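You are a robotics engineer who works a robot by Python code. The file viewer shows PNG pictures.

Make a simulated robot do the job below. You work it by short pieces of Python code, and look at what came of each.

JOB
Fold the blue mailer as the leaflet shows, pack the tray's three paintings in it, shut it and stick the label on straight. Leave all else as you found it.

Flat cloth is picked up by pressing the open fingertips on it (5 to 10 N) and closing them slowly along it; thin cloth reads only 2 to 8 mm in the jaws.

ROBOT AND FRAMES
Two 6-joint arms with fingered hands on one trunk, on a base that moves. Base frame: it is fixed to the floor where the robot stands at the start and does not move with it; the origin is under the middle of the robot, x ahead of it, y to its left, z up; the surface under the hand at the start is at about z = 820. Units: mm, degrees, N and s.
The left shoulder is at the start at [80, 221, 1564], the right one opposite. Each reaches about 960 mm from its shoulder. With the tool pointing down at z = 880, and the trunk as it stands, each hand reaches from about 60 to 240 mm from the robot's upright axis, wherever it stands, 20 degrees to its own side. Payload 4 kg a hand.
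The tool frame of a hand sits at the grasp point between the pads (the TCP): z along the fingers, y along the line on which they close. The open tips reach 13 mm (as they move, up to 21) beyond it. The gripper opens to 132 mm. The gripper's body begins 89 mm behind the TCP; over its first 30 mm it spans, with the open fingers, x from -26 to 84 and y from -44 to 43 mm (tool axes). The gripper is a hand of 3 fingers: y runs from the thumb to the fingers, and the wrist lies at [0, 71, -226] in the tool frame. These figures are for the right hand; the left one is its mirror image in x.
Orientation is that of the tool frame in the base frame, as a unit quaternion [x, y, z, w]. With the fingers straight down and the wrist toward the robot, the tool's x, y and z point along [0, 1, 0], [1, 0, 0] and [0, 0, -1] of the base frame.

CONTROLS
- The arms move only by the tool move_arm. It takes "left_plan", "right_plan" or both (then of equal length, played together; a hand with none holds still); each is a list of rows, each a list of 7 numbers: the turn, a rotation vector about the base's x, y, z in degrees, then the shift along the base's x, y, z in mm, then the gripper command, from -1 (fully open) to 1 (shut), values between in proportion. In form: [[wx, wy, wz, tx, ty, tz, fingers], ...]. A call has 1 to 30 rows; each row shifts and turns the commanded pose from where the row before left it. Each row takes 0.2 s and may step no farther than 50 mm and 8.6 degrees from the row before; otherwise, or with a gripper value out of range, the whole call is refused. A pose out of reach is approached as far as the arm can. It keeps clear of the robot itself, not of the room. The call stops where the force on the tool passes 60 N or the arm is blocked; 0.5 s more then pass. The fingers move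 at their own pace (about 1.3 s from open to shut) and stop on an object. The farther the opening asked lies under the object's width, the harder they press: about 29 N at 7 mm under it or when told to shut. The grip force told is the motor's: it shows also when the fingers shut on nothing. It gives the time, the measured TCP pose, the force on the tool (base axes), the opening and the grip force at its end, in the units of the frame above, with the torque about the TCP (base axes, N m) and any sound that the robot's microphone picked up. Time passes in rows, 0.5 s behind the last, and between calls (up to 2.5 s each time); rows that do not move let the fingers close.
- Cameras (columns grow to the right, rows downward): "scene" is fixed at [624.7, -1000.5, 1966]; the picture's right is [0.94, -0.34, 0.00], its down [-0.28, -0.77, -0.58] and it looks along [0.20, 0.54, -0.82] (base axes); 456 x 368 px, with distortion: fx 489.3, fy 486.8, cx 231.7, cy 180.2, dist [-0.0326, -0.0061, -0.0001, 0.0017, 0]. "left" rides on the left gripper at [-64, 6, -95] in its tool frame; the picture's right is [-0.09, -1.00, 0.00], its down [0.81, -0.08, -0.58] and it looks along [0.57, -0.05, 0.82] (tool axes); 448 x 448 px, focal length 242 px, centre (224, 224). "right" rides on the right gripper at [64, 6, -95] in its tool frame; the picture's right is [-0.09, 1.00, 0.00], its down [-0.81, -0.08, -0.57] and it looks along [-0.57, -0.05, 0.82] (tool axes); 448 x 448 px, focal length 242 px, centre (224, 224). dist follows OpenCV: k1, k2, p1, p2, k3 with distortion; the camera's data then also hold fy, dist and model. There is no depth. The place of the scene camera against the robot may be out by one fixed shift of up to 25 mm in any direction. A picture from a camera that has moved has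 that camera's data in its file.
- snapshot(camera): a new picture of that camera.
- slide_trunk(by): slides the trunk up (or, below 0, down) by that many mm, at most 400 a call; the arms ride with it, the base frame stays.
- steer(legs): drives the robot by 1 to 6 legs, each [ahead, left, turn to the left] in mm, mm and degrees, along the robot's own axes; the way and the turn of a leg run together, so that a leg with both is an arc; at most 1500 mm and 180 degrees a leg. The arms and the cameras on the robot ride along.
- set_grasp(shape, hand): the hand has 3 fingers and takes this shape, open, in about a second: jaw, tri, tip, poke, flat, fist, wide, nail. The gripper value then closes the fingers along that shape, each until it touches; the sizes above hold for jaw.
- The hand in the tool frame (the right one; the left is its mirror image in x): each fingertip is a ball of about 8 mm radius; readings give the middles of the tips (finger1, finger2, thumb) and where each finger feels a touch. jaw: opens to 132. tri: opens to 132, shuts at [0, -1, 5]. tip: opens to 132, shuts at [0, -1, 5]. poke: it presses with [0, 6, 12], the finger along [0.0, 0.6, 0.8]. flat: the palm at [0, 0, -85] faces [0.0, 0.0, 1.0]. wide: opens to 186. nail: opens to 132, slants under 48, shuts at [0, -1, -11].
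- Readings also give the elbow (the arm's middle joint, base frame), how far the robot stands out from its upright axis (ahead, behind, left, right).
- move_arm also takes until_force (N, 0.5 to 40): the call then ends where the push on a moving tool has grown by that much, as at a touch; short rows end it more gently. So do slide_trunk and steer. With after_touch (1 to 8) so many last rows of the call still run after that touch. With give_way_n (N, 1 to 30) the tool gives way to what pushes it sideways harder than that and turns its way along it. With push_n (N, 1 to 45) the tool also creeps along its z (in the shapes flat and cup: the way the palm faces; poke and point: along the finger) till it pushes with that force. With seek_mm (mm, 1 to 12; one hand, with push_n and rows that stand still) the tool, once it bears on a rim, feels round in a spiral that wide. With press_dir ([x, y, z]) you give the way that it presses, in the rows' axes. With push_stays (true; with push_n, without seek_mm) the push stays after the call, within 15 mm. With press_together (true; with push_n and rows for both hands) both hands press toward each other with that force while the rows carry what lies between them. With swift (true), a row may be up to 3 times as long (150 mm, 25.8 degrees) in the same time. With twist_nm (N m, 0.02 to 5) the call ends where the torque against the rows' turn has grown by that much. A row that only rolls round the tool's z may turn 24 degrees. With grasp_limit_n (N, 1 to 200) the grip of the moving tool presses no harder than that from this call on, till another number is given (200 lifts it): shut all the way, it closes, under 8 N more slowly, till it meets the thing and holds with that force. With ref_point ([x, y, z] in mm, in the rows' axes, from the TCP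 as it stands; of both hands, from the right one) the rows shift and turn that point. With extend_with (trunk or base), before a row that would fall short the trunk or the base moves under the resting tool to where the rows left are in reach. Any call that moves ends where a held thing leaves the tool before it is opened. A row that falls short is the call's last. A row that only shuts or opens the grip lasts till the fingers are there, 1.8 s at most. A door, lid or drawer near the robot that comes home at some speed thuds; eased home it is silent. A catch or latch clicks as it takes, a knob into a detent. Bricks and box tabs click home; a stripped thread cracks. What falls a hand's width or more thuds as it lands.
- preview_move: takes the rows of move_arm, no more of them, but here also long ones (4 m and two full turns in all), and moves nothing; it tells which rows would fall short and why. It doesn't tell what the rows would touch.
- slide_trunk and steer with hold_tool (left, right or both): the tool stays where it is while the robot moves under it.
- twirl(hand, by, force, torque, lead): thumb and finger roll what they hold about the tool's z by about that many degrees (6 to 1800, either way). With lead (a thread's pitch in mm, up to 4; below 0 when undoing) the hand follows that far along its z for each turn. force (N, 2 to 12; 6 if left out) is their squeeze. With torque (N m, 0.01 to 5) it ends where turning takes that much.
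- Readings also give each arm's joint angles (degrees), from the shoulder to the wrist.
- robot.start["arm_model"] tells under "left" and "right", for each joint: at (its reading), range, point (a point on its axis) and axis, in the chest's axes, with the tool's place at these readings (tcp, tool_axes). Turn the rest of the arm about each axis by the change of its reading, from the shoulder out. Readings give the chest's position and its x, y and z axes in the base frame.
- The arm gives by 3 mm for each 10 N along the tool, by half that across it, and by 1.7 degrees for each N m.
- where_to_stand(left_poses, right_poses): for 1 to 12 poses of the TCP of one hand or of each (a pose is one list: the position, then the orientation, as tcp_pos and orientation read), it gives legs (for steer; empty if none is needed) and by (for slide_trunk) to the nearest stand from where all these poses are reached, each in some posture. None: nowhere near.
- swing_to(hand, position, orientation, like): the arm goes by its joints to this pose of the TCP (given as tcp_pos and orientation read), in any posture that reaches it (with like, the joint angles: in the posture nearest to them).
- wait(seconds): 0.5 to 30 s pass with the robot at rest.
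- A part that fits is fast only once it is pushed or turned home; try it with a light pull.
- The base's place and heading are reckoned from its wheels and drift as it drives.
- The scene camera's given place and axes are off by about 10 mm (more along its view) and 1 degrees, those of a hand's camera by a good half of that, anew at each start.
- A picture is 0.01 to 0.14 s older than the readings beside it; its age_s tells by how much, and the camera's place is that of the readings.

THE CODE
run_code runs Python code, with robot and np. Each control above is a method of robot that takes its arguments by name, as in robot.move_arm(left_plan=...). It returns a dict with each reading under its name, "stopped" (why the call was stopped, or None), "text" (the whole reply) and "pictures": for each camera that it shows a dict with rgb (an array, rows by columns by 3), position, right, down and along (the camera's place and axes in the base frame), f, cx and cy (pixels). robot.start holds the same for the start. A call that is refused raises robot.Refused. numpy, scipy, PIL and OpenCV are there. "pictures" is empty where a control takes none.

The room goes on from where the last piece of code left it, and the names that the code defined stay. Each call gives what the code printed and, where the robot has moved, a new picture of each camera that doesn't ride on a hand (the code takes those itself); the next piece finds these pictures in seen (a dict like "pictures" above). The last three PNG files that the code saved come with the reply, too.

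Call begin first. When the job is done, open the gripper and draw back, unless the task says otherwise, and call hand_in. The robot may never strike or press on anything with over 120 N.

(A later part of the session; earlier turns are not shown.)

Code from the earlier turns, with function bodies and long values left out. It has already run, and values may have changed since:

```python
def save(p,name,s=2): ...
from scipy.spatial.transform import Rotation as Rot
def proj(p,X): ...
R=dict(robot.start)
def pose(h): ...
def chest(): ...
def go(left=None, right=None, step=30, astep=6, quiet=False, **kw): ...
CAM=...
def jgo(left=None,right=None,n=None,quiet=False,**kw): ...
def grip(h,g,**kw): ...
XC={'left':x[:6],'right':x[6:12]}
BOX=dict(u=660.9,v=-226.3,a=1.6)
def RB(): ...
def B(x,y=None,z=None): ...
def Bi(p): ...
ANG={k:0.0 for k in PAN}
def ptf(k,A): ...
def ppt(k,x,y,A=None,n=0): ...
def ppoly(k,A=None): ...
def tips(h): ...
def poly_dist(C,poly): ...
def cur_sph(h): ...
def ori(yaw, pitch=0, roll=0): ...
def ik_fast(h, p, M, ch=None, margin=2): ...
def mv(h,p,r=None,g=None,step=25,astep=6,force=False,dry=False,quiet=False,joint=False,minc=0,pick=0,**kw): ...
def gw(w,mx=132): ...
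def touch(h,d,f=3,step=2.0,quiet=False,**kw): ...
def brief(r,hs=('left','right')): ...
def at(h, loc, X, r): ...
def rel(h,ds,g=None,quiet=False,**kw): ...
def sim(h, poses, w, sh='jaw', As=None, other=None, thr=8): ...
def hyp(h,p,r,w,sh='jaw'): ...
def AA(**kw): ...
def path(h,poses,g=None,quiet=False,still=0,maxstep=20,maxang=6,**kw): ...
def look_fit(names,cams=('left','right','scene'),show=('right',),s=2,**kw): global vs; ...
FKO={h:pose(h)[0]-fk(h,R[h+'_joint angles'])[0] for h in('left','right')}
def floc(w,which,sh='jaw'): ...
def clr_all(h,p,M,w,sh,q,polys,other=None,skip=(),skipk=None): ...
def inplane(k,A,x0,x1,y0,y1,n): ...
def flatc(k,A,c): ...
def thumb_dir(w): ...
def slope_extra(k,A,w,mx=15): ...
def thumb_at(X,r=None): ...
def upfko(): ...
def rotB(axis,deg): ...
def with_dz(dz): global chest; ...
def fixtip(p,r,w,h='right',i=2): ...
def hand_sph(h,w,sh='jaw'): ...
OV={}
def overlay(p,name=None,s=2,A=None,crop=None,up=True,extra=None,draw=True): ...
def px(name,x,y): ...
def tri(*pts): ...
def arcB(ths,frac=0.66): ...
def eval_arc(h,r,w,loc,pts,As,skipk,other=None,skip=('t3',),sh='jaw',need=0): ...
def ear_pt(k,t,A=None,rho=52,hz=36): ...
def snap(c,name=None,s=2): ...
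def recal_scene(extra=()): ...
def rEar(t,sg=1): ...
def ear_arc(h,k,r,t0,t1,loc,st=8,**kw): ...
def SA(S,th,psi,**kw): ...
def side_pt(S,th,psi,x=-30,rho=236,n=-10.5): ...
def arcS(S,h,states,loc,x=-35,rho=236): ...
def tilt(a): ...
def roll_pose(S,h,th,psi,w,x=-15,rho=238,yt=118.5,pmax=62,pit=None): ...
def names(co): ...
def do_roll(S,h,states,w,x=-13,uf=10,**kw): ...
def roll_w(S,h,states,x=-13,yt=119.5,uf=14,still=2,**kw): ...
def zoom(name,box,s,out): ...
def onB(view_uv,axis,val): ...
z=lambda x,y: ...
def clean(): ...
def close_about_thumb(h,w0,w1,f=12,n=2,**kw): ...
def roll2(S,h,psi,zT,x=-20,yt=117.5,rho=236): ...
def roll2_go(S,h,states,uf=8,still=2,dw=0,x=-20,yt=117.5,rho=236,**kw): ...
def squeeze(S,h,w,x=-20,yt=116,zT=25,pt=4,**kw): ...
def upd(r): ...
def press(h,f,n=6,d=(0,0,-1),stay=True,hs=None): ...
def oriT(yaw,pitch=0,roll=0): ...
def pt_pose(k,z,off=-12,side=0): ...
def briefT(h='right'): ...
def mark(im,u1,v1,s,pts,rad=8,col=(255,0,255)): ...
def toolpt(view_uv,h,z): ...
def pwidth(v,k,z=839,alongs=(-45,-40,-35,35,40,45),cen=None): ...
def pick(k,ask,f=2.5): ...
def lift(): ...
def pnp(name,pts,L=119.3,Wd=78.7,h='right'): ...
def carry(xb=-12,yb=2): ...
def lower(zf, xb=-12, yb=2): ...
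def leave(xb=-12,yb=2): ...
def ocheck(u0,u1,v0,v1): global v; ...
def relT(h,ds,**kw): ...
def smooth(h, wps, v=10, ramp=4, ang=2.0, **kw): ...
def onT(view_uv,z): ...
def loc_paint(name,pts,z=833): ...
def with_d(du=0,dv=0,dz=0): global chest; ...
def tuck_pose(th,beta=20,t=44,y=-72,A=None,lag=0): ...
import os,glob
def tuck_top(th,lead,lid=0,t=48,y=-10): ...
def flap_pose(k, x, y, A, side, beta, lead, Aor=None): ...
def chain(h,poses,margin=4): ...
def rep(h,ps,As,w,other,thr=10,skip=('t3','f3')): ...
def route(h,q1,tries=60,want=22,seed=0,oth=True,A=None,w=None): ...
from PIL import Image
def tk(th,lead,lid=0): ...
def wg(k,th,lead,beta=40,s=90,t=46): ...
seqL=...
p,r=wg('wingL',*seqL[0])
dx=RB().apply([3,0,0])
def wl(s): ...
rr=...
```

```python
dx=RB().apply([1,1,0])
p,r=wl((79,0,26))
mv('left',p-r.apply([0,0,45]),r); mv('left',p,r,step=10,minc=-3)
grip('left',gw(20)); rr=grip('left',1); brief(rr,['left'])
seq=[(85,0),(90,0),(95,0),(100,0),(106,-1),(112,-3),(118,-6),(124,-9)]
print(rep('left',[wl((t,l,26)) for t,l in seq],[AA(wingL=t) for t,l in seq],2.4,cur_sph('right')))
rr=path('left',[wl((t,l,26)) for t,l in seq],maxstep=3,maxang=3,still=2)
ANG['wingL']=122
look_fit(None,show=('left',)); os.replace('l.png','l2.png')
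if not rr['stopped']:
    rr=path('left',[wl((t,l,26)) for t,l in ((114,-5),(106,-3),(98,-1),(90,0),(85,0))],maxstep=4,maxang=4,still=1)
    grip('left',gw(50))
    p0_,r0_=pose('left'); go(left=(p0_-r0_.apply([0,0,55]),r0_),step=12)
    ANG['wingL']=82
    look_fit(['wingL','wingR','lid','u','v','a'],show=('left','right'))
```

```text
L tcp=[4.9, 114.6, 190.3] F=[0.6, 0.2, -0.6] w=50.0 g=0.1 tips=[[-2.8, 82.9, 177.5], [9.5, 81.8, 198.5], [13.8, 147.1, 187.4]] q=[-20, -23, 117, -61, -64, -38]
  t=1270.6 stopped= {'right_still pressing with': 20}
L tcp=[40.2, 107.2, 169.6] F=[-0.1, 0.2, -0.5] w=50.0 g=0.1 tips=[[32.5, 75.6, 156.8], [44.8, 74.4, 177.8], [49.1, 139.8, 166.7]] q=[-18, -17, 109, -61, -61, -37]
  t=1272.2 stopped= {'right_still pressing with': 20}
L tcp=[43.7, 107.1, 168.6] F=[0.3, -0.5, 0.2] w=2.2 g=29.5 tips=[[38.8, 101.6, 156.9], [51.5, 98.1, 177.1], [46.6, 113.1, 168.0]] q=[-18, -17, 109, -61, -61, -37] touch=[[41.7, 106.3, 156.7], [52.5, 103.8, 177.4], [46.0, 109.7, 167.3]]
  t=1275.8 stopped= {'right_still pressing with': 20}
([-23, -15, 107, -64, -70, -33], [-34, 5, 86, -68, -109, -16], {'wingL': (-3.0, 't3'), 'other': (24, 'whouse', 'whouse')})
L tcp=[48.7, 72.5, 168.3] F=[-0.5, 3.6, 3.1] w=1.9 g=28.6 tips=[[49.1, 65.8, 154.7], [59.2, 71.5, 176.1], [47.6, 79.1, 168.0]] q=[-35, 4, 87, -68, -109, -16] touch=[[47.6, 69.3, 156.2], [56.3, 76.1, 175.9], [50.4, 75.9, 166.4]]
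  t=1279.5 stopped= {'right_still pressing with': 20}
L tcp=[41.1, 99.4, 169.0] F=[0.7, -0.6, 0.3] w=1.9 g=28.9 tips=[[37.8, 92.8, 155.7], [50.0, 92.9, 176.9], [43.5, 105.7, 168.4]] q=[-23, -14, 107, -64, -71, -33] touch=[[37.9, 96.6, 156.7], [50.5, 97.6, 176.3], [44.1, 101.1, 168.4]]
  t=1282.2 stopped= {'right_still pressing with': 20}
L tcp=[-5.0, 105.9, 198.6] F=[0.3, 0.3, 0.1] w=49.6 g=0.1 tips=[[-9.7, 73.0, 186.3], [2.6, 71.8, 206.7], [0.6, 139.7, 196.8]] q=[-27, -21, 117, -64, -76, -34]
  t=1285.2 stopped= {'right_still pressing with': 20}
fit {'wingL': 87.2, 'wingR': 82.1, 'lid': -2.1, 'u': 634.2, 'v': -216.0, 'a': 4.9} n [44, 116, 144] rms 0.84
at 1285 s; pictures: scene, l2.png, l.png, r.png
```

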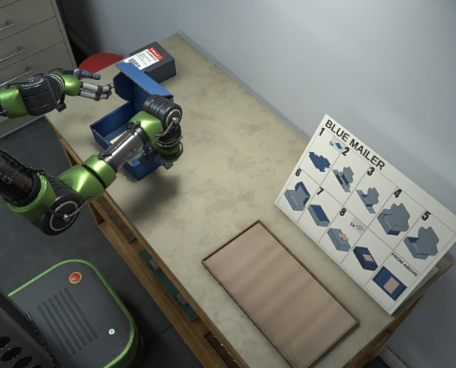

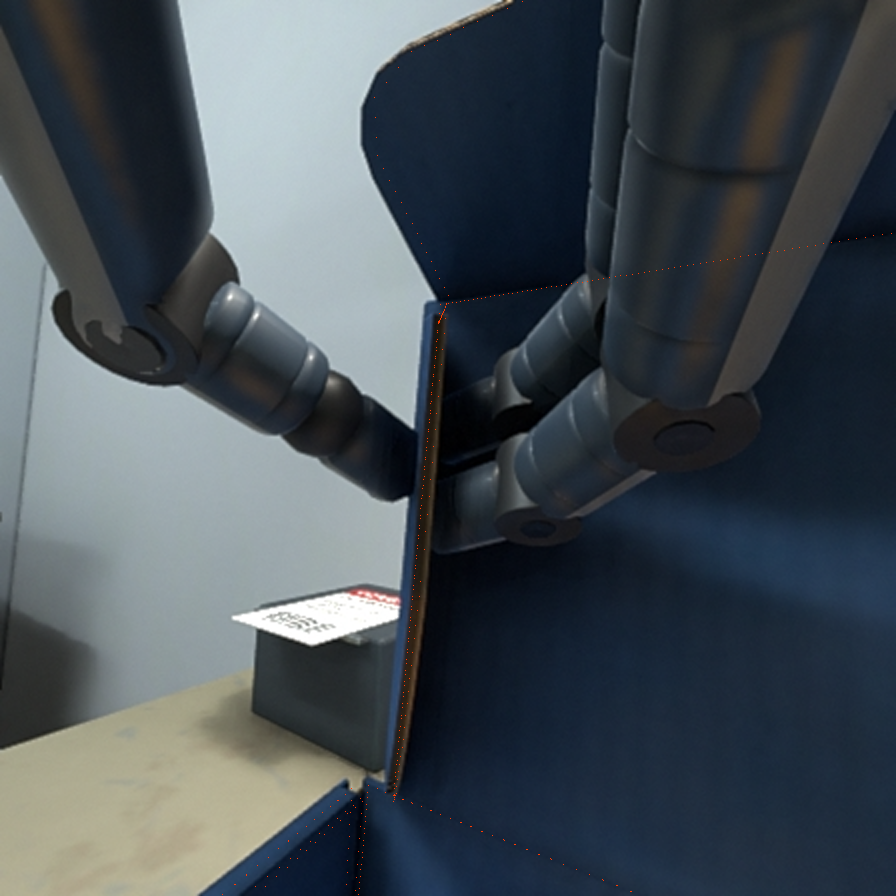

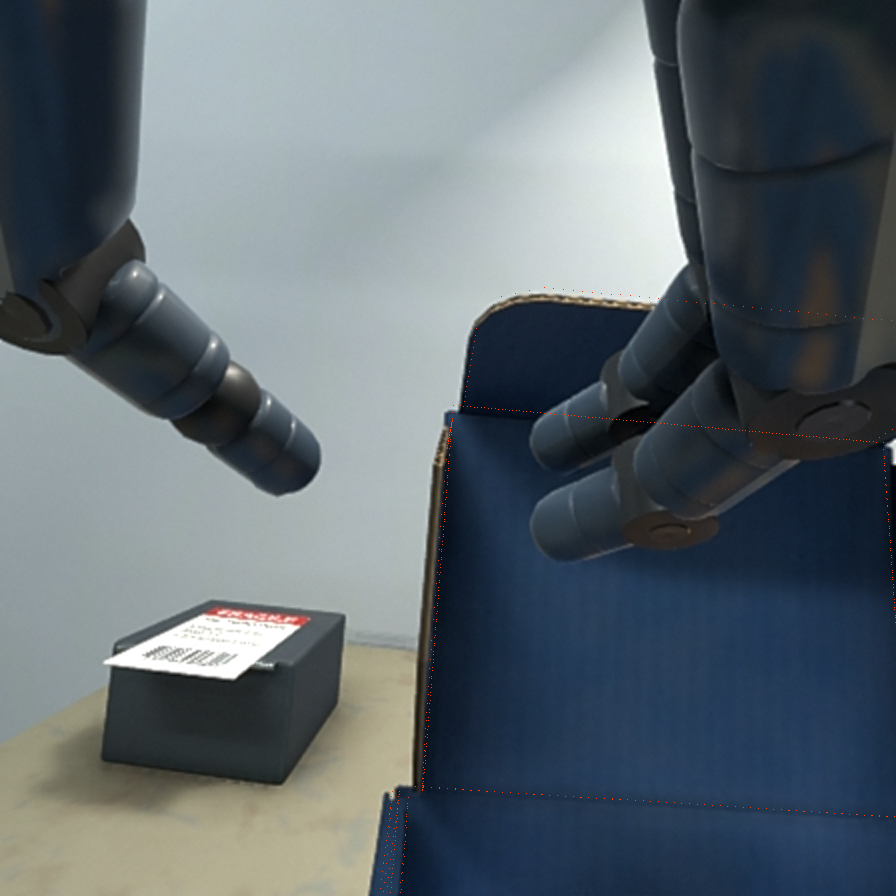

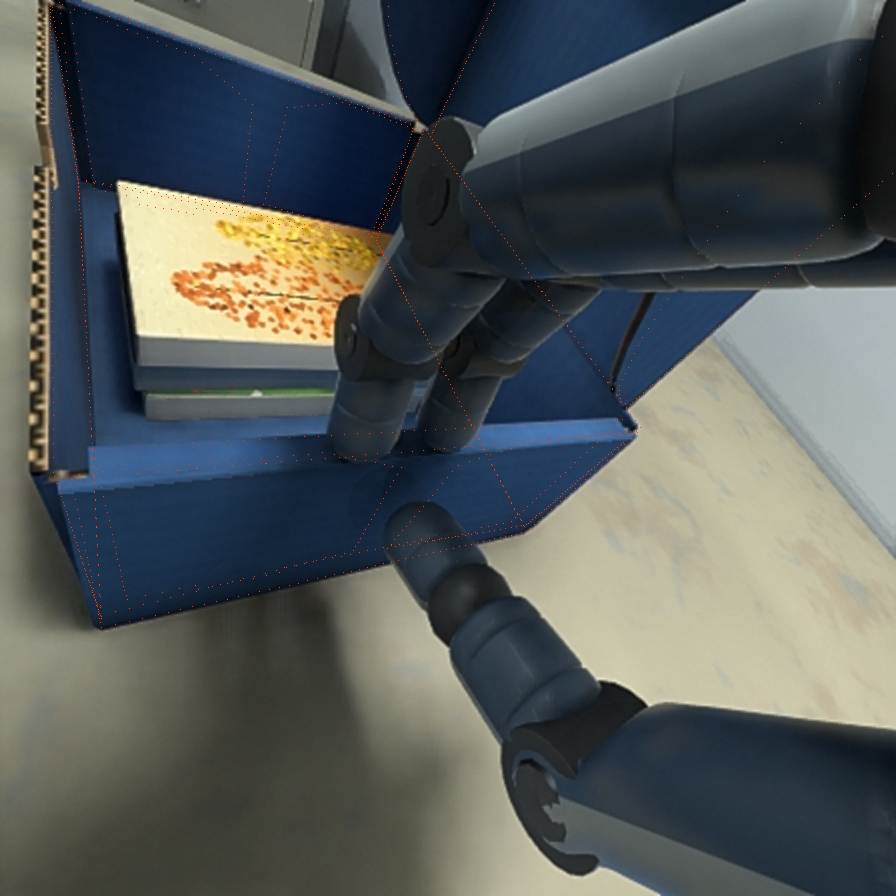

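```python
ANG['wingL']=86; ANG['lid']=-1
for a in ((200,441),(200,477),(560,425),(560,444),(90,447),(90,487)): print(a,onB(px('r.png',*a),2,74.0).round(1))
print(Bi(tips('right')).round(1))
def lidA(al,**kw): return AA(lid=180-al-kw.get('back',ANG['back']),**kw)
def cpose(h,r,w,k,xf,yf,A,loc,gap=0):
    M,_=ptf(k,A); n=-M[:,2]; X=ppt(k,xf,yf,A,-1.2)
    p=at(h,loc,X+8*n,r); S,L=hand_sph(h,w); C=Bi(p+r.apply(S[:,:3]))
    pl=ppoly(k,A); d=(C-X)@n; pr=C-np.outer(d+1.2,n); ins=poly_dist(pr,pl)<1.5
    m=np.where(ins,d-S[:,3],99); i=np.argmin(m)
    return p+RB().apply(n*(gap-m[i])),r,L[i]
rH2=ori(90,35); pH2=at('right',floc(80,'f'),[-20,-107,82],rH2)
sim('right',[(pH2,rH2)]*4,80,As=[lidA(a,wingR=87.5) for a in (60,40,20,0)])
oth=hyp('right',pH2,rH2,80)
rP=ori(-90,45); als=np.linspace(95,12,12); As=[lidA(a,wingR=87.5,wingL=87.5) for a in als]
ps=[cpose('left',rP,0,'lid',148+130,55,A,[0,0,4.5]) for A in As]
print([x[2] for x in ps]); sim('left',[x[:2] for x in ps],0,As=As,other=oth)
```

```text
(200, 441) [ -57.3 -102.5   74. ]
(200, 477) [ -58.4 -110.7   74. ]
(560, 425) [  41.5 -103.6   74. ]
(560, 444) [  36.7 -110.5   74. ]
(90, 447) [ -74.3 -102.6   74. ]
(90, 487) [ -74.6 -110.7   74. ]
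[[ -26.8  -99.6   79.6]
 [  -2.9  -99.3   80.4]
 [ -14.7 -122.4   64.8]]
0 [ -20. -149.   59.] [-10   8  82  -5 -91 -86] {'feR': (3.4, 'f3'), 'sideR': (-0.7, 'f3'), 'brR': (-0.8, 'f3'), 'inR': (0.3, 'f3'), 'wingR': (-2.1, 'f2')}
1 [ -20. -149.   59.] [-10   8  82  -5 -91 -86] {'feR': (3.4, 'f3'), 'sideR': (-0.7, 'f3'), 'brR': (-0.8, 'f3'), 'inR': (0.3, 'f3'), 'wingR': (-1.9, 'f3')}
2 [ -20. -149.   59.] [-10   8  82  -5 -91 -86] {'lid': (0.8, 'f2'), 'feR': (3.4, 'f3'), 'sideR': (-0.7, 'f3'), 'brR': (-0.8, 'f3'), 'inR': (0.3, 'f3'), 'wingR': (-0.6, 'f3')}
3 [ -20. -149.   59.] [-10   8  82  -5 -91 -86] {'lid': (4.3, 'f3'), 'feR': (3.4, 'f3'), 'sideR': (-0.7, 'f3'), 'brR': (-0.8, 'f3'), 'inR': (0.3, 'f3'), 'wingR': (4.3, 'f3')}
['f2', 'f3', 'f3', 'f3', 'f3', 'f3', 'f3', 'f3', 'f3', 't3', 't3', 't3']
0 [117.  58. 203.] [   4   24   82    5 -106  -87] {'lid': (0.2, 'f2'), 'tuck': (0.2, 'f2')}
1 [ 97.  58. 207.] [   4   21   87    5 -108  -86] {'lid': (0.2, 'f3'), 'tuck': (0.6, 'f2')}
2 [ 79.  58. 208.] [   3   18   91    5 -109  -86] {'lid': (0.2, 'f3'), 'tuck': (2.9, 'f3')}
3 [ 61.  58. 206.] [   3   15   95    5 -110  -86] {'lid': (0.2, 'f3'), 'tuck': (4.0, 'f3')}
4 [ 43.  58. 202.] [   3   13   98    5 -110  -86] {'lid': (0.2, 'f3'), 'tuck': (4.7, 'f3')}
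5 [ 26.  58. 195.] [   3   10  100    5 -110  -86] {'lid': (0.2, 'f3'), 'tuck': (5.0, 'f3')}
6 [ 10.  58. 185.] [   3    7  102    5 -109  -86] {'lid': (0.2, 'f3'), 'tuck': (5.0, 'f3')}
7 [ -5.  58. 174.] [   3    4  104    5 -108  -86] {'lid': (0.2, 'f3'), 'tuck': (4.5, 'f3'), 'wingL': (7.0, 't2')}
8 [-18.  58. 160.] [   3    2  104    5 -106  -86] {'lid': (0.2, 'f3'), 'tuck': (4.1, 'f3'), 'wingL': (5.7, 't2')}
9 [-29.  58. 146.] [   3    0  104    5 -104  -86] {'lid': (0.2, 't3'), 'tuck': (4.5, 'f3'), 'wingL': (5.1, 't2')}
10 [-37.  58. 131.] [   3   -1  103    5 -101  -86] {'lid': (0.2, 't3'), 'tuck': (5.9, 'f3'), 'wingL': (5.5, 't2')}
11 [-43.  58. 115.] [  3  -2 101   5 -99 -87] {'lid': (0.2, 't3'), 'tuck': (7.4, 'f3'), 'wingL': (5.7, 't2')}
at 1285 s; pictures: none, as the robot has not moved
```

```python
from PIL import ImageDraw
v=snap('right'); T_=tips('right')
im=Image.fromarray(v['rgb']).resize((1344,1344),Image.BICUBIC); d=ImageDraw.Draw(im)
for t in T_:
    uv=proj(v,t[None])[0]*3; rr_=8*242/np.linalg.norm(t-v['position'])*3
    d.ellipse([uv[0]-rr_,uv[1]-rr_,uv[0]+rr_,uv[1]+rr_],outline=(255,255,0))
print(im.size); im.save('z1.png')
print(Bi(v['position']).round(1), Bi(T_).round(1), R.get('right_touch'))
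rr=upd(robot.wait(seconds=0.5)); brief(rr,['right'])
```

```text
(1344, 1344)
[ -70.6 -164.5  156.9] [[ -26.8  -99.6   79.6]
 [  -2.9  -99.3   80.4]
 [ -14.7 -122.4   64.8]] [[12.7, 9.9, 9.8], [-10.2, 9.6, 9.8], None]
R tcp=[-13.9, -113.1, 76.4] F=[-0.6, 0.5, 20.1] w=9.8 g=0.0 tips=[[-26.4, -99.8, 79.3], [-3.0, -99.1, 80.4], [-14.7, -122.2, 64.8]] q=[-14, 9, 84, -4, -93, -83] touch=[[-26.1, -99.5, 74.4], [-2.8, -99.0, 74.1], None]
  t=1285.7 stopped= {'right_still pressing with': 20}
at 1286 s; pictures: scene, z1.png
```

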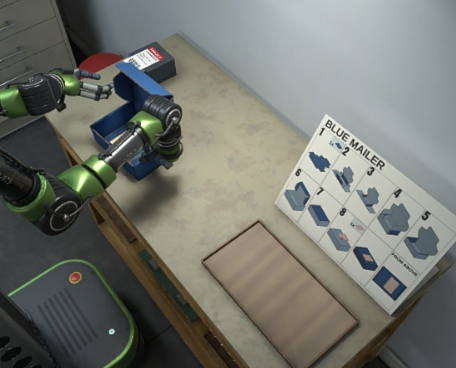

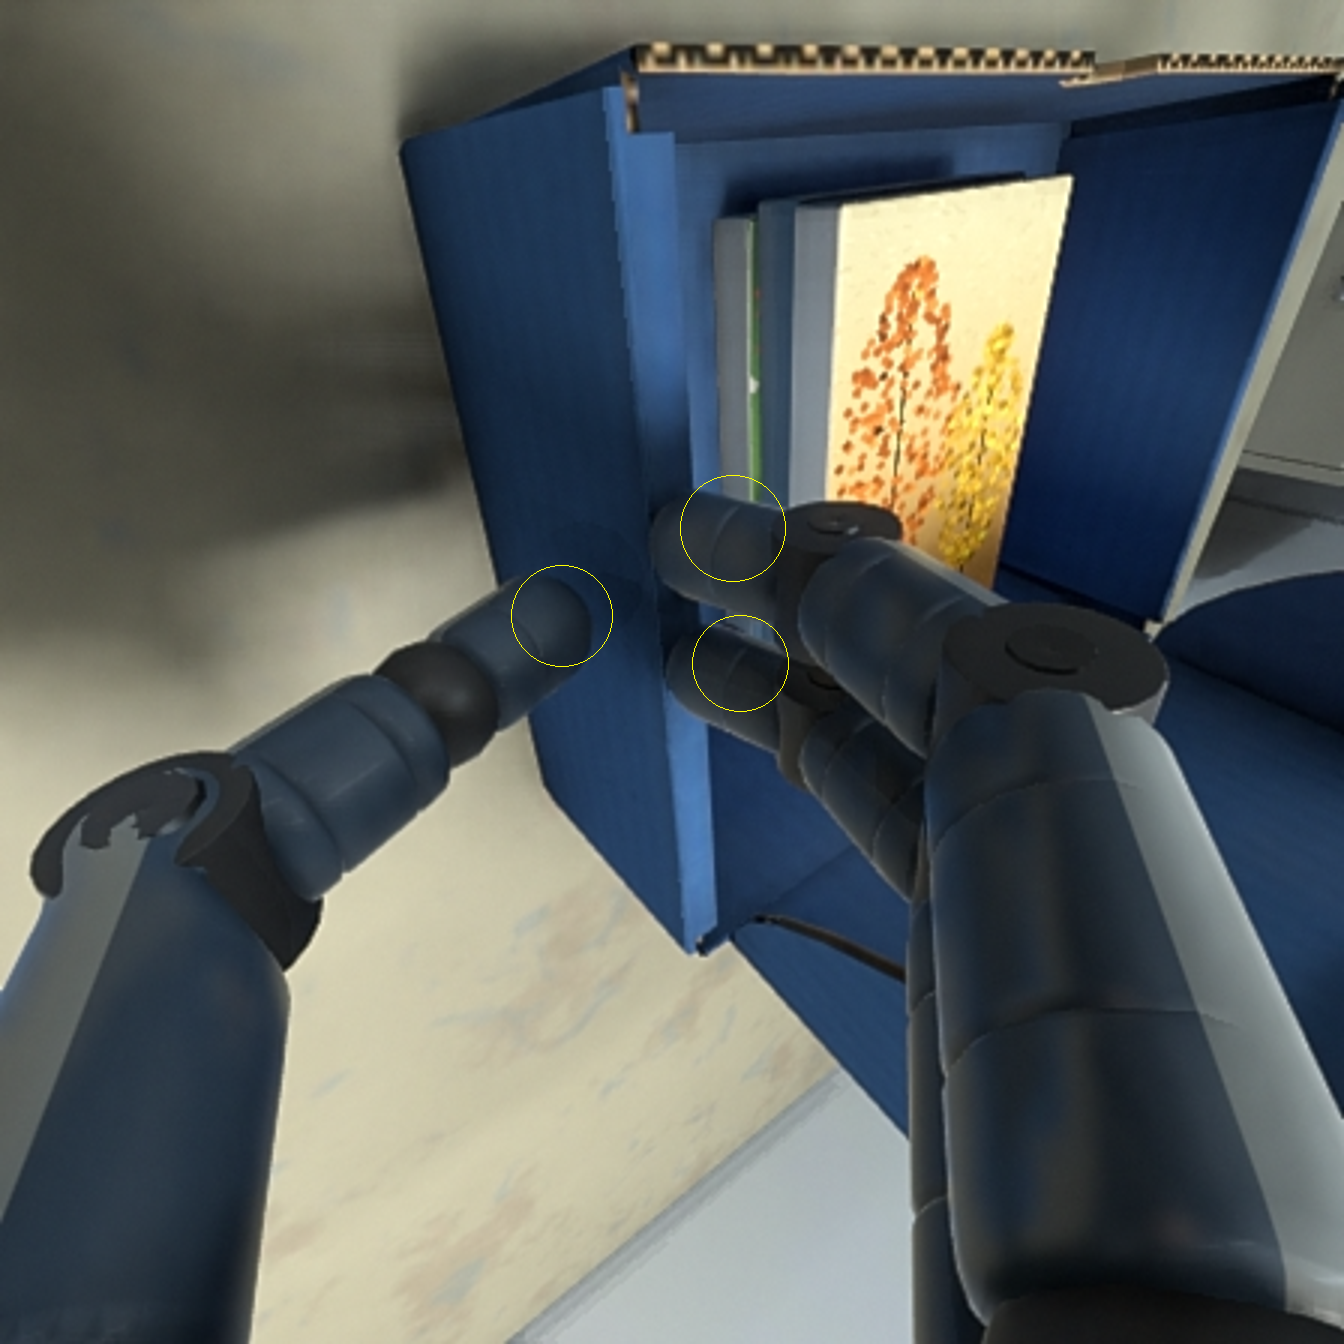

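```python
print(CAM)
raw=robot.snapshot(camera='right')['pictures']['right']; p_,r_=pose('right')
print(r_.inv().apply(np.array(raw['position'])-p_), r_.inv().apply(np.array([raw['right'],raw['down'],raw['along']])).T, raw['f'],raw['cx'],raw['cy'])
```

```text
{'right': {'p': array([ 64.,   6., -96.]), 'M': array([[-0.09561457, -0.81317198, -0.574116  ],
       [ 0.9954134 , -0.07627411, -0.05774452],
       [ 0.00316603, -0.57700397,  0.8167352 ]])}, 'left': {'p': array([-64.,   6., -96.]), 'M': array([[-0.09405392,  0.81407517,  0.57309291],
       [-0.99556631, -0.07763647, -0.05310657],
       [ 0.00126017, -0.57554687,  0.81776782]])}}
[ 62.70259833   2.96426842 -96.11663371] [[-0.0906586  -0.81472335 -0.572711  ]
 [ 0.99584713 -0.07334384 -0.05325957]
 [ 0.00148454 -0.57519879  0.81798305]] 242.0 224.0 224.0
at 1286 s; pictures: none, as the robot has not moved
```

```python
print(XC)
for h in ('left','right'):
    rr=robot.snapshot(camera=h); raw=rr['pictures'][h]; p_,r_=pose(h)
    print(h,r_.inv().apply(np.array(raw['position'])-p_).round(2), r_.inv().apply(snap(h)['position']-p_).round(2), [k for k in rr if k!='pictures'][:8], rr.get(h+'_tcp_pos'), p_)
v=snap('left'); T_=tips('left')
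im=Image.fromarray(v['rgb']).resize((896,896),Image.BICUBIC); d=ImageDraw.Draw(im)
for t in T_:
    uv=proj(v,t[None])[0]*2; rr_=8*242/np.linalg.norm(t-v['position'])*2
    d.ellipse([uv[0]-rr_,uv[1]-rr_,uv[0]+rr_,uv[1]+rr_],outline=(255,255,0))
im.save('z1.png')
```

```text
{'left': array([-6.03208399, -2.15673302,  5.01111266, -0.23751498,  0.35347929,
        0.05541608]), 'right': array([4.67605631, 3.26105434, 4.01596804, 0.24750602, 0.58044372,
       0.27964003]), 'scene': array([-1.39243509e+01,  1.98726799e+00, -1.86280863e+01,  8.59763312e-01,
        9.23758711e-02,  3.77730295e-03])}
left [-63.86   5.64 -93.61] [-62.2   11.55 -88.27] ['stopped', 'text', 'taken'] None [ 622.   103.2 1018.5]
right [ 62.7    2.96 -96.12] [ 57.32   7.17 -94.7 ] ['stopped', 'text', 'taken'] None [ 704.1 -100.6  896.4]
at 1286 s; pictures: z1.png
```

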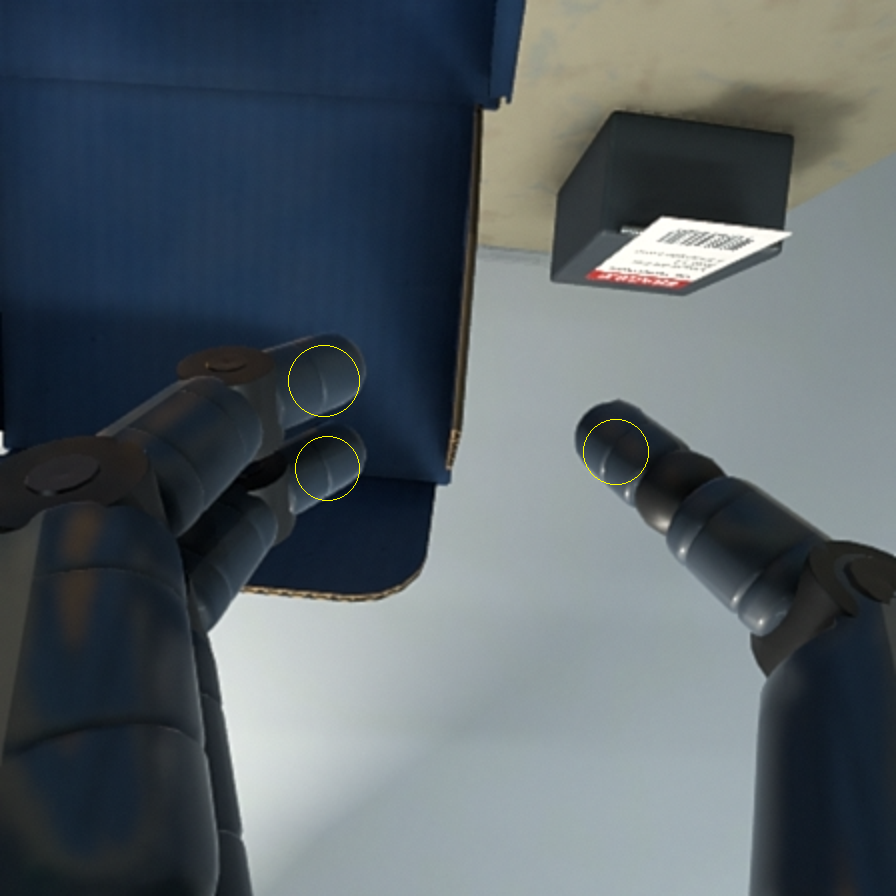

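```python
_snap0=snap
def snap(c,name=None,s=2):
    p=_snap0(c)
    if c!='scene' and np.linalg.norm(R[c+'_force'])>6:
        p_,r_=pose(c); raw=CAM[c]['p']+CAM[c]['M']@XC[c][:3]; p['position']=p_+r_.apply(raw)
    if name: save(p,name,s)
    return p
rel('right',[[0,0,3]]*4+[[0,-1,5]]*4,quiet=True)
rH2=ori(90,35)
go(right=(at('right',floc(80,'f'),[-20,-112,100],rH2),rH2,gw(80)),step=8)
mv('left',B(-70,210,190),ori(-90,50),minc=5)
look_fit(['u','v','a','lid','back','tuck','wingL','wingR'],show=('left','right','scene'))
```

```text
R tcp=[-19.7, -153.8, 77.0] F=[0.1, 0.2, -0.4] w=80.8 g=0.0 tips=[[-32.0, -111.3, 100.0], [-7.0, -111.8, 100.2], [-18.9, -191.9, 45.3]] q=[-10, 7, 87, -5, -94, -86]
  t=1289.5 stopped= 
Traceback (most recent call last):
  File "code218", line 12, in <module>
    mv('left',B(-70,210,190),ori(-90,50),minc=5)
    ~~^^^^^^^^^^^^^^^^^^^^^^^^^^^^^^^^^^^^^^^^^^
  File "code31", line 35, in mv
    if not o: raise Exception('unreachable')
              ^^^^^^^^^^^^^^^^^^^^^^^^^^^^^^
Exception: unreachable
at 1289 s; pictures: scene
```

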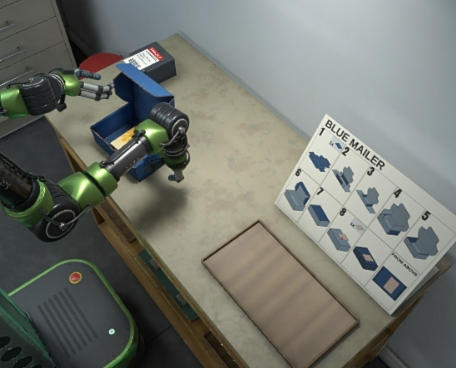

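```python
print(chest()[0])
rr=upd(robot.slide_trunk(by=60)); upfko(); brief(rr); print(chest()[0])
go(right=(at('right',floc(80,'f'),[-20,-112,102],rH2),rH2),step=12)
tg=(B(-40,200,170),ori(-90,50))
q1=ik_fast('left',tg[0]-FKO['left'],tg[1].as_matrix())[0]
b=route('left',q1,want=20); print(b)
if b[0]>12:
    for v in b[1]+[q1]: jgo(left=v,quiet=True)
    go(left=tg)
look_fit(['u','v','a','lid','back','tuck','wingL','wingR'],show=('left','right','scene'))
```

```text
[ 221.5 -226.7 1502. ]
L tcp=[-2.2, 105.9, 258.1] F=[0.8, 0.2, 0.7] w=49.6 g=0.0 tips=[[-7.0, 73.1, 245.9], [5.2, 71.8, 266.2], [3.6, 139.7, 256.2]] q=[-27, -21, 117, -64, -76, -34]
R tcp=[-19.6, -152.6, 136.9] F=[0.0, -1.2, 0.0] w=80.8 g=0.1 tips=[[-31.9, -110.1, 159.9], [-6.9, -110.5, 160.1], [-18.8, -190.7, 105.2]] q=[-10, 7, 87, -5, -94, -86]
  t=1290.8 stopped= 
[ 222.9 -225.9 1561.2]
R tcp=[-20.8, -155.7, 78.5] F=[0.3, 0.3, 0.9] w=80.8 g=0.1 tips=[[-33.0, -113.3, 101.6], [-8.0, -113.8, 101.8], [-20.1, -193.8, 46.7]] q=[-9, 8, 76, -5, -84, -86]
  t=1292.3 stopped= 
(35.7, [array([  13.00662507,  -19.82868111,    0.        ,   98.68980803,
        -26.64800275, -111.        ,  -74.75486533])], {'wingL': (35.7, 'f3')})
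L tcp=[-40.4, 199.9, 170.8] F=[-0.6, 0.5, 0.4] w=49.6 g=0.0 tips=[[-52.0, 174.7, 192.8], [-28.2, 174.7, 193.4], [-40.3, 219.4, 142.6]] q=[27, 1, 96, 10, -100, -110]
  t=1299.3 stopped= 
fit {'u': 633.6, 'v': -219.6, 'a': 5.9, 'lid': -0.8, 'back': 85.6, 'tuck': 71.7, 'wingL': 87.0, 'wingR': 83.3} n [197, 120, 136] rms 1.1
at 1299 s; pictures: scene, l.png, r.png, s.png
```

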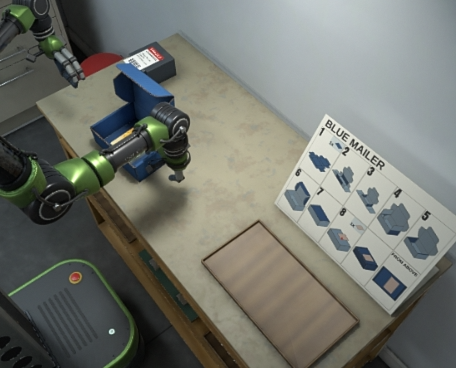

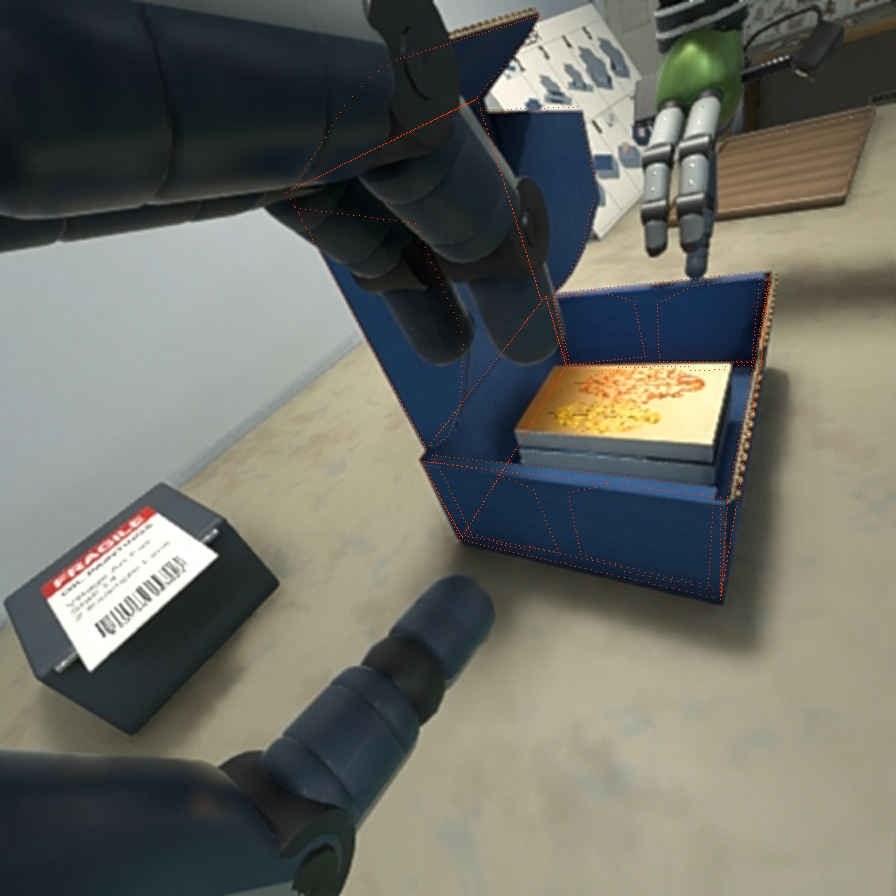

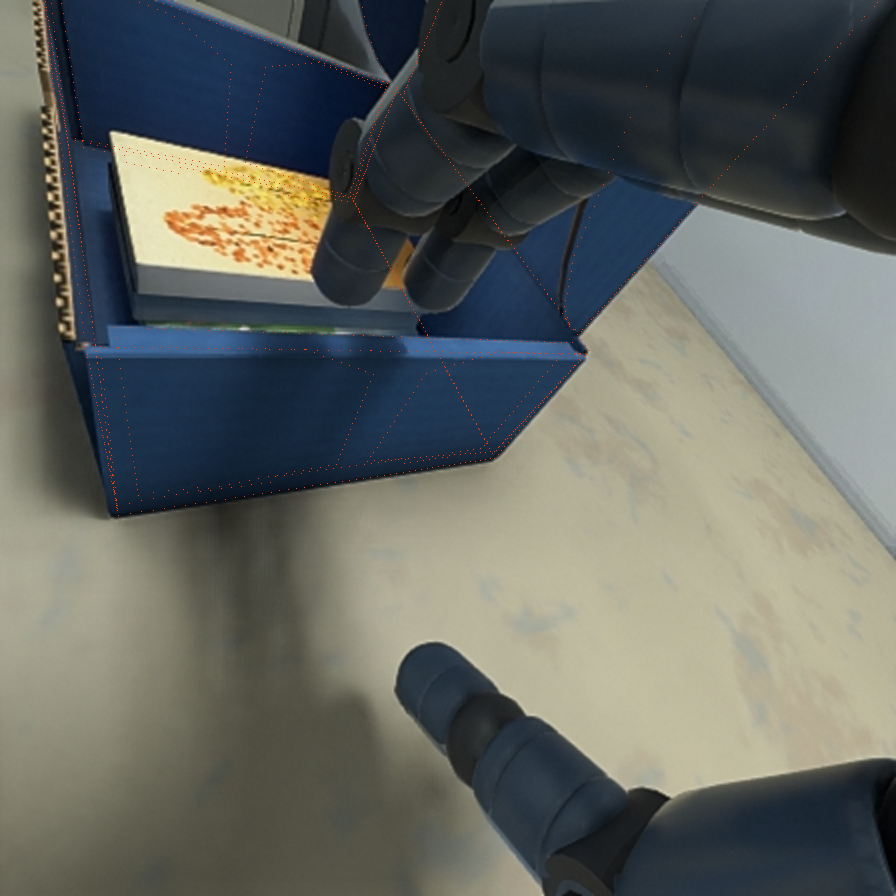

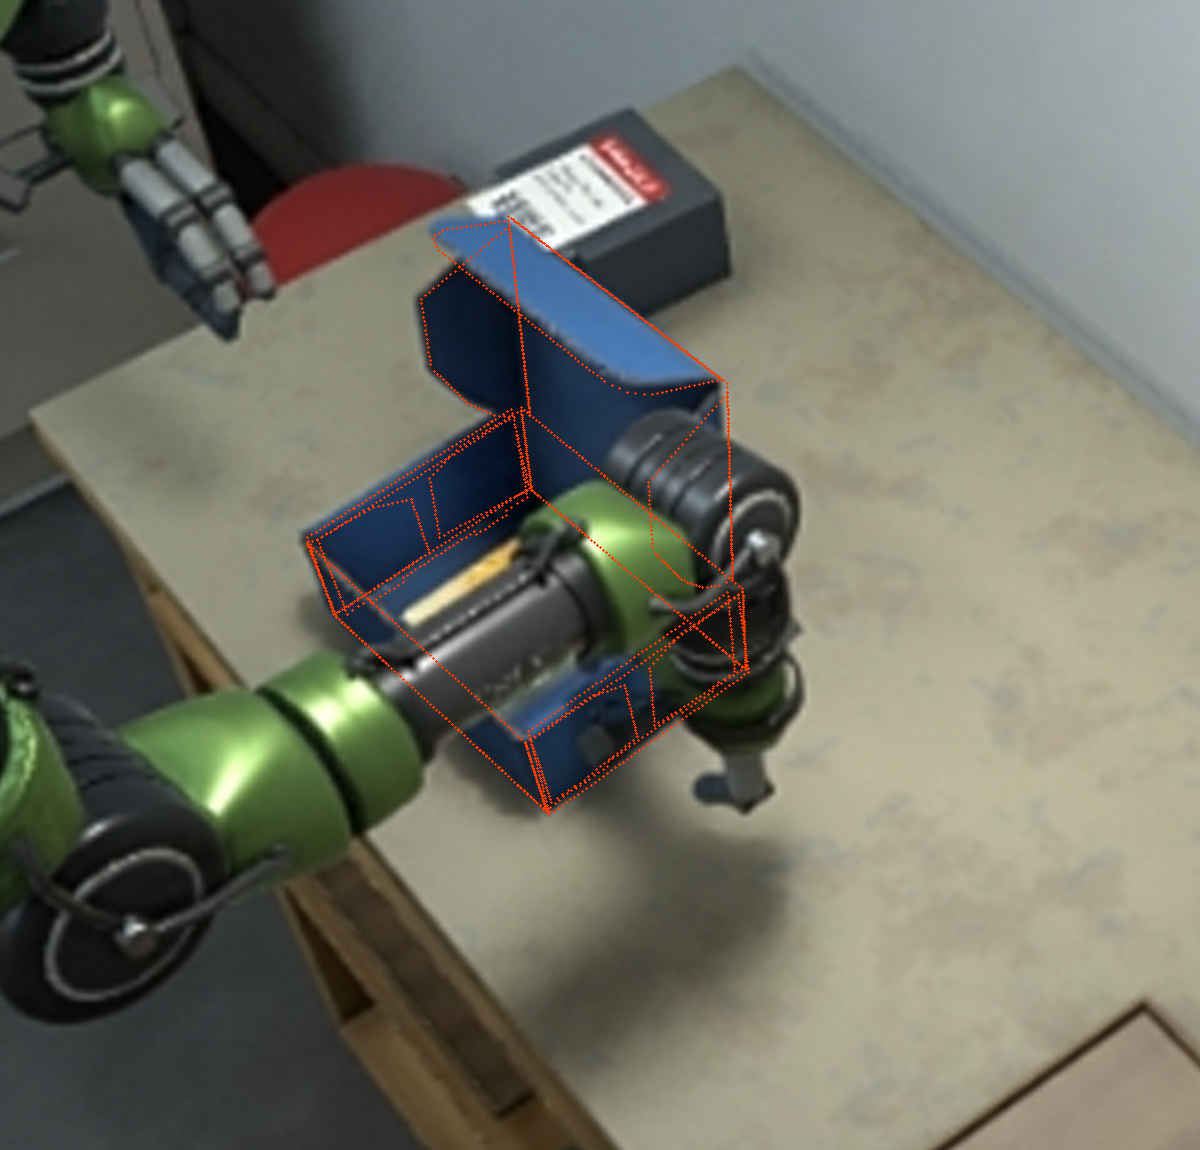

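```python
BOX['v']=-218.5; ANG['tuck']=70
rH2=ori(90,35)
go(right=(at('right',floc(80,'f'),[-15,-106.5,95],rH2),rH2),step=5)
touch('right',[0,0,-18],2.5,1.0)
def tipview(h,name='z1.png',s=3,crop=None):
    v=snap(h); T_=tips(h)
    im=Image.fromarray(v['rgb']).resize((448*s,448*s),Image.BICUBIC); d=ImageDraw.Draw(im)
    for t in T_:
        uv=proj(v,t[None])[0]*s; rr_=8*242/np.linalg.norm(t-v['position'])*s
        d.ellipse([uv[0]-rr_,uv[1]-rr_,uv[0]+rr_,uv[1]+rr_],outline=(255,255,0))
        uv=proj(v,(t-[0,0,7.5])[None])[0]*s; d.ellipse([uv[0]-3,uv[1]-3,uv[0]+3,uv[1]+3],fill=(255,0,0))
    im.save(name); OV[name]=(v,s,None,0); return v
v=tipview('right')
```

```text
R tcp=[-15.9, -148.1, 72.0] F=[-0.2, -0.0, -0.7] w=80.8 g=0.1 tips=[[-27.8, -105.5, 95.0], [-2.8, -106.1, 95.1], [-15.5, -186.2, 40.3]] q=[-10, 10, 73, -5, -83, -86]
  t=1300.4 stopped= 
R tcp=[-15.2, -147.4, 57.1] F=[0.4, 0.4, 1.8] w=80.9 g=0.1 tips=[[-27.1, -104.2, 81.4], [-3.2, -104.6, 81.4], [-14.8, -185.5, 25.4]] q=[-10, 10, 70, -5, -80, -86] touch=[[-27.3, -105.2, 73.6], [-3.0, -105.4, 73.1], None]
  t=1304.5 stopped=stopped in row 18 (right hand): the force on the tool changed by as much as was asked; the
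at 1304 s; pictures: scene, z1.png
```

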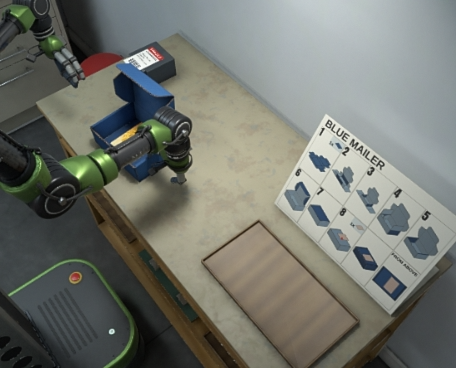

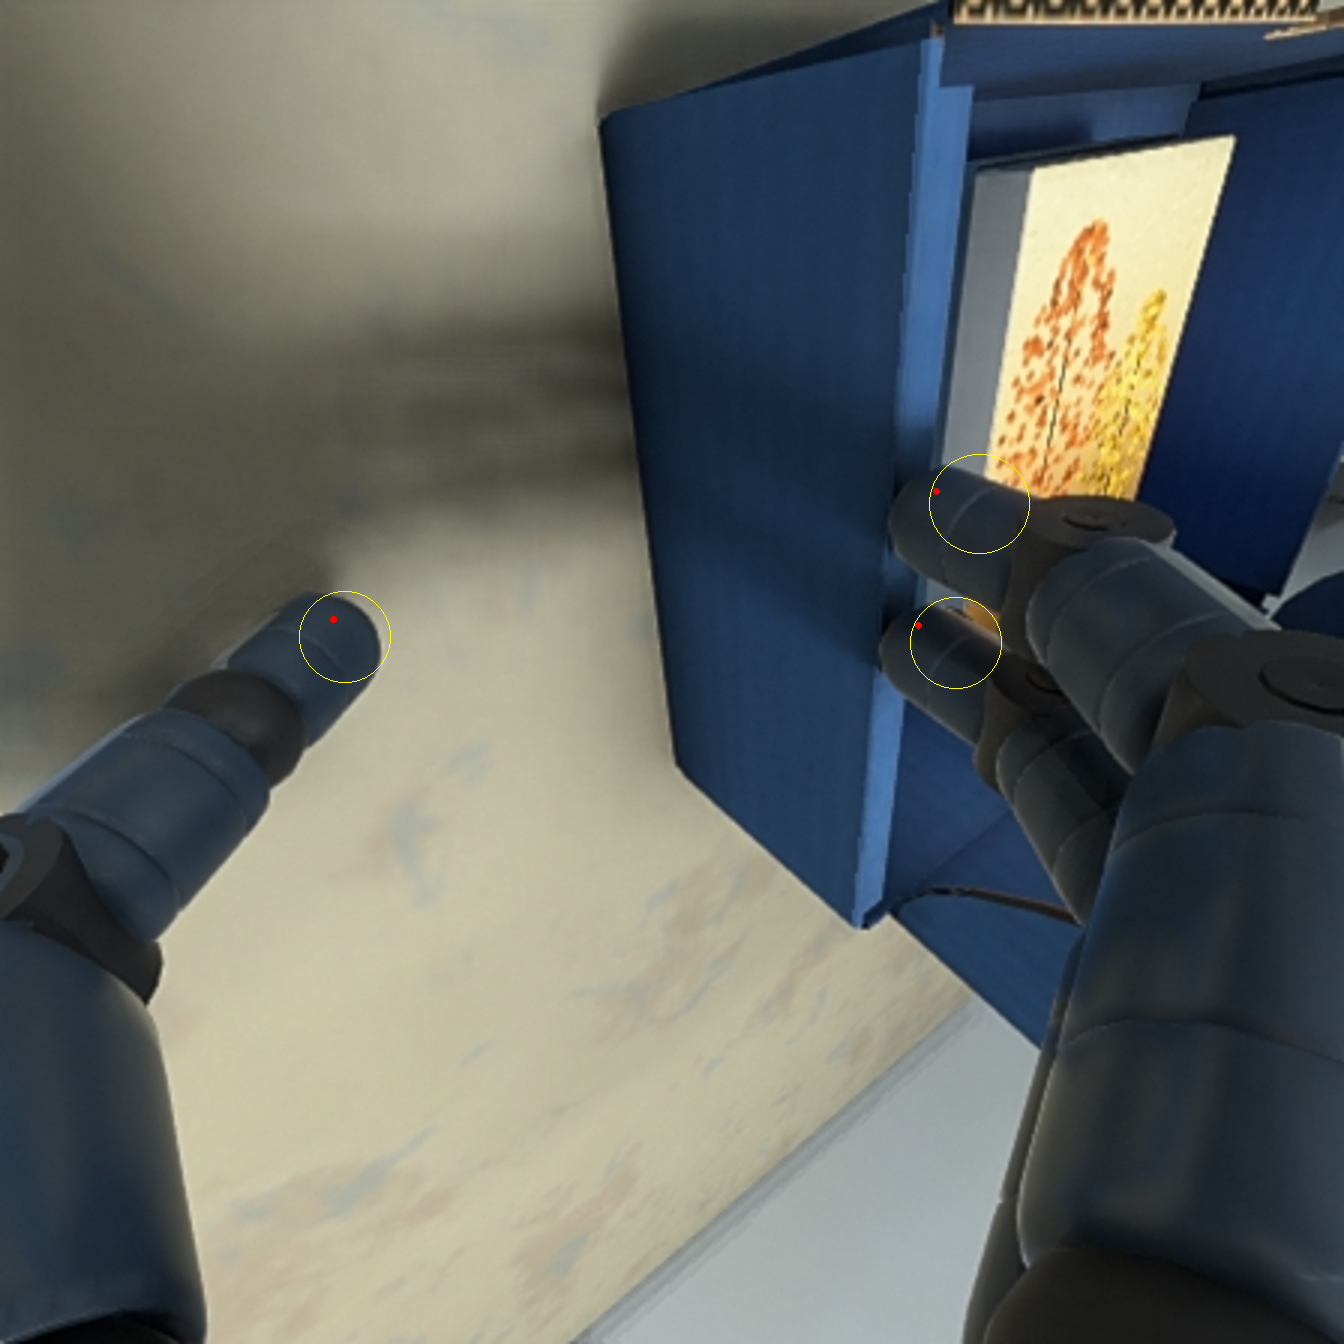

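```python
for k in range(2):
    rr=upd(robot.wait(seconds=0.5))
    for h in ('left','right'):
        raw=robot.snapshot(camera=h)['pictures'][h]; p_,r_=pose(h)
        Mr=r_.inv().apply(np.array([raw['right'],raw['down'],raw['along']])).T
        print(h,r_.inv().apply(np.array(raw['position'])-p_).round(2), np.degrees(Rot.from_matrix(CAM[h]['M'].T@Mr).as_rotvec()).round(2), R[h+'_fingertips'], R[h+'_force'])
```

```text
left [-63.     5.49 -95.62] [0.16 0.03 0.12] [[-11.5, 33.1, 5.0], [12.3, 33.4, 4.8], [0.0, -34.2, 3.2]] [-0.1, -0.7, -1.3]
right [ 61.72   3.   -96.64] [ 0.2   0.25 -0.05] [[12.2, 47.6, 4.6], [-12.1, 48.1, 5.0], [-0.6, -49.4, 4.1]] [-1.2, 0.3, 2.0]
left [-63.05   5.4  -95.72] [0.17 0.03 0.12] [[-11.5, 33.1, 5.0], [12.3, 33.4, 4.8], [0.0, -34.2, 3.2]] [0.6, 0.5, -0.1]
right [ 61.72   3.06 -96.72] [ 0.2   0.25 -0.05] [[12.2, 47.6, 4.6], [-12.1, 48.1, 5.0], [-0.6, -49.4, 4.1]] [0.4, 1.7, 2.7]
at 1306 s; pictures: scene
```

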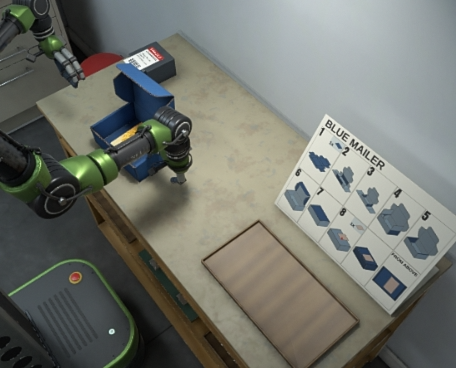

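```python
snap=_snap0
rel('right',[[0,0,3],[0,-2.5,1],[0,0,0]],quiet=True)
touch('right',[0,0,-8],2.5,1.0)
press('right',20,8)
v=tipview('right')
grip('left',1)
rP=ori(-90,45)
p,r,_=cpose('left',rP,0,'lid',148+125,55,AA(),[0,0,4.5],gap=15)
mv('left',p+RB().apply([0,110,10]),rP,minc=10)
mv('left',p,rP,minc=5)
```

```text
R tcp=[-14.2, -150.3, 57.0] F=[0.6, 0.1, 2.4] w=81.7 g=0.1 tips=[[-26.1, -108.7, 80.7], [-2.9, -107.6, 79.6], [-13.7, -188.3, 25.2]] q=[-9, 10, 70, -5, -80, -86] touch=[[-25.5, -105.8, 73.4], [-1.9, -106.4, 73.7], None]
  t=1308.6 stopped=stopped in row 8 (right hand): the force on the tool changed by as much as was asked; the  
R tcp=[-13.3, -152.3, 52.7] F=[-1.2, -1.7, 14.6] w=83.5 g=0.1 tips=[[-26.0, -108.5, 79.3], [-1.1, -108.6, 79.8], [-12.6, -189.5, 19.8]] q=[-8, 11, 67, -3, -78, -88] touch=[[-25.3, -103.4, 74.2], [-1.5, -104.0, 74.6], None]
  t=1310.8 stopped= {'right_still pressing with': 20}
L tcp=[132.8, 168.7, 207.1] F=[0.4, 0.2, 0.8] w=0.1 g=28.9 tips=[[121.2, 167.4, 205.7], [145.0, 167.5, 204.2], [132.8, 168.8, 206.8]] q=[15, 26, 70, 5, -97, -98]
  t=1315.4 stopped= {'right_still pressing with': 20}
L tcp=[133.9, 57.1, 196.3] F=[1.2, 0.7, -0.4] w=0.1 g=28.7 tips=[[122.4, 55.7, 194.8], [146.2, 56.1, 193.5], [133.9, 57.3, 196.0]] q=[3, 25, 70, 5, -94, -86]
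  t=1317.2 stopped= {'right_still pressing with': 20}
at 1317 s; pictures: scene, z1.png
```

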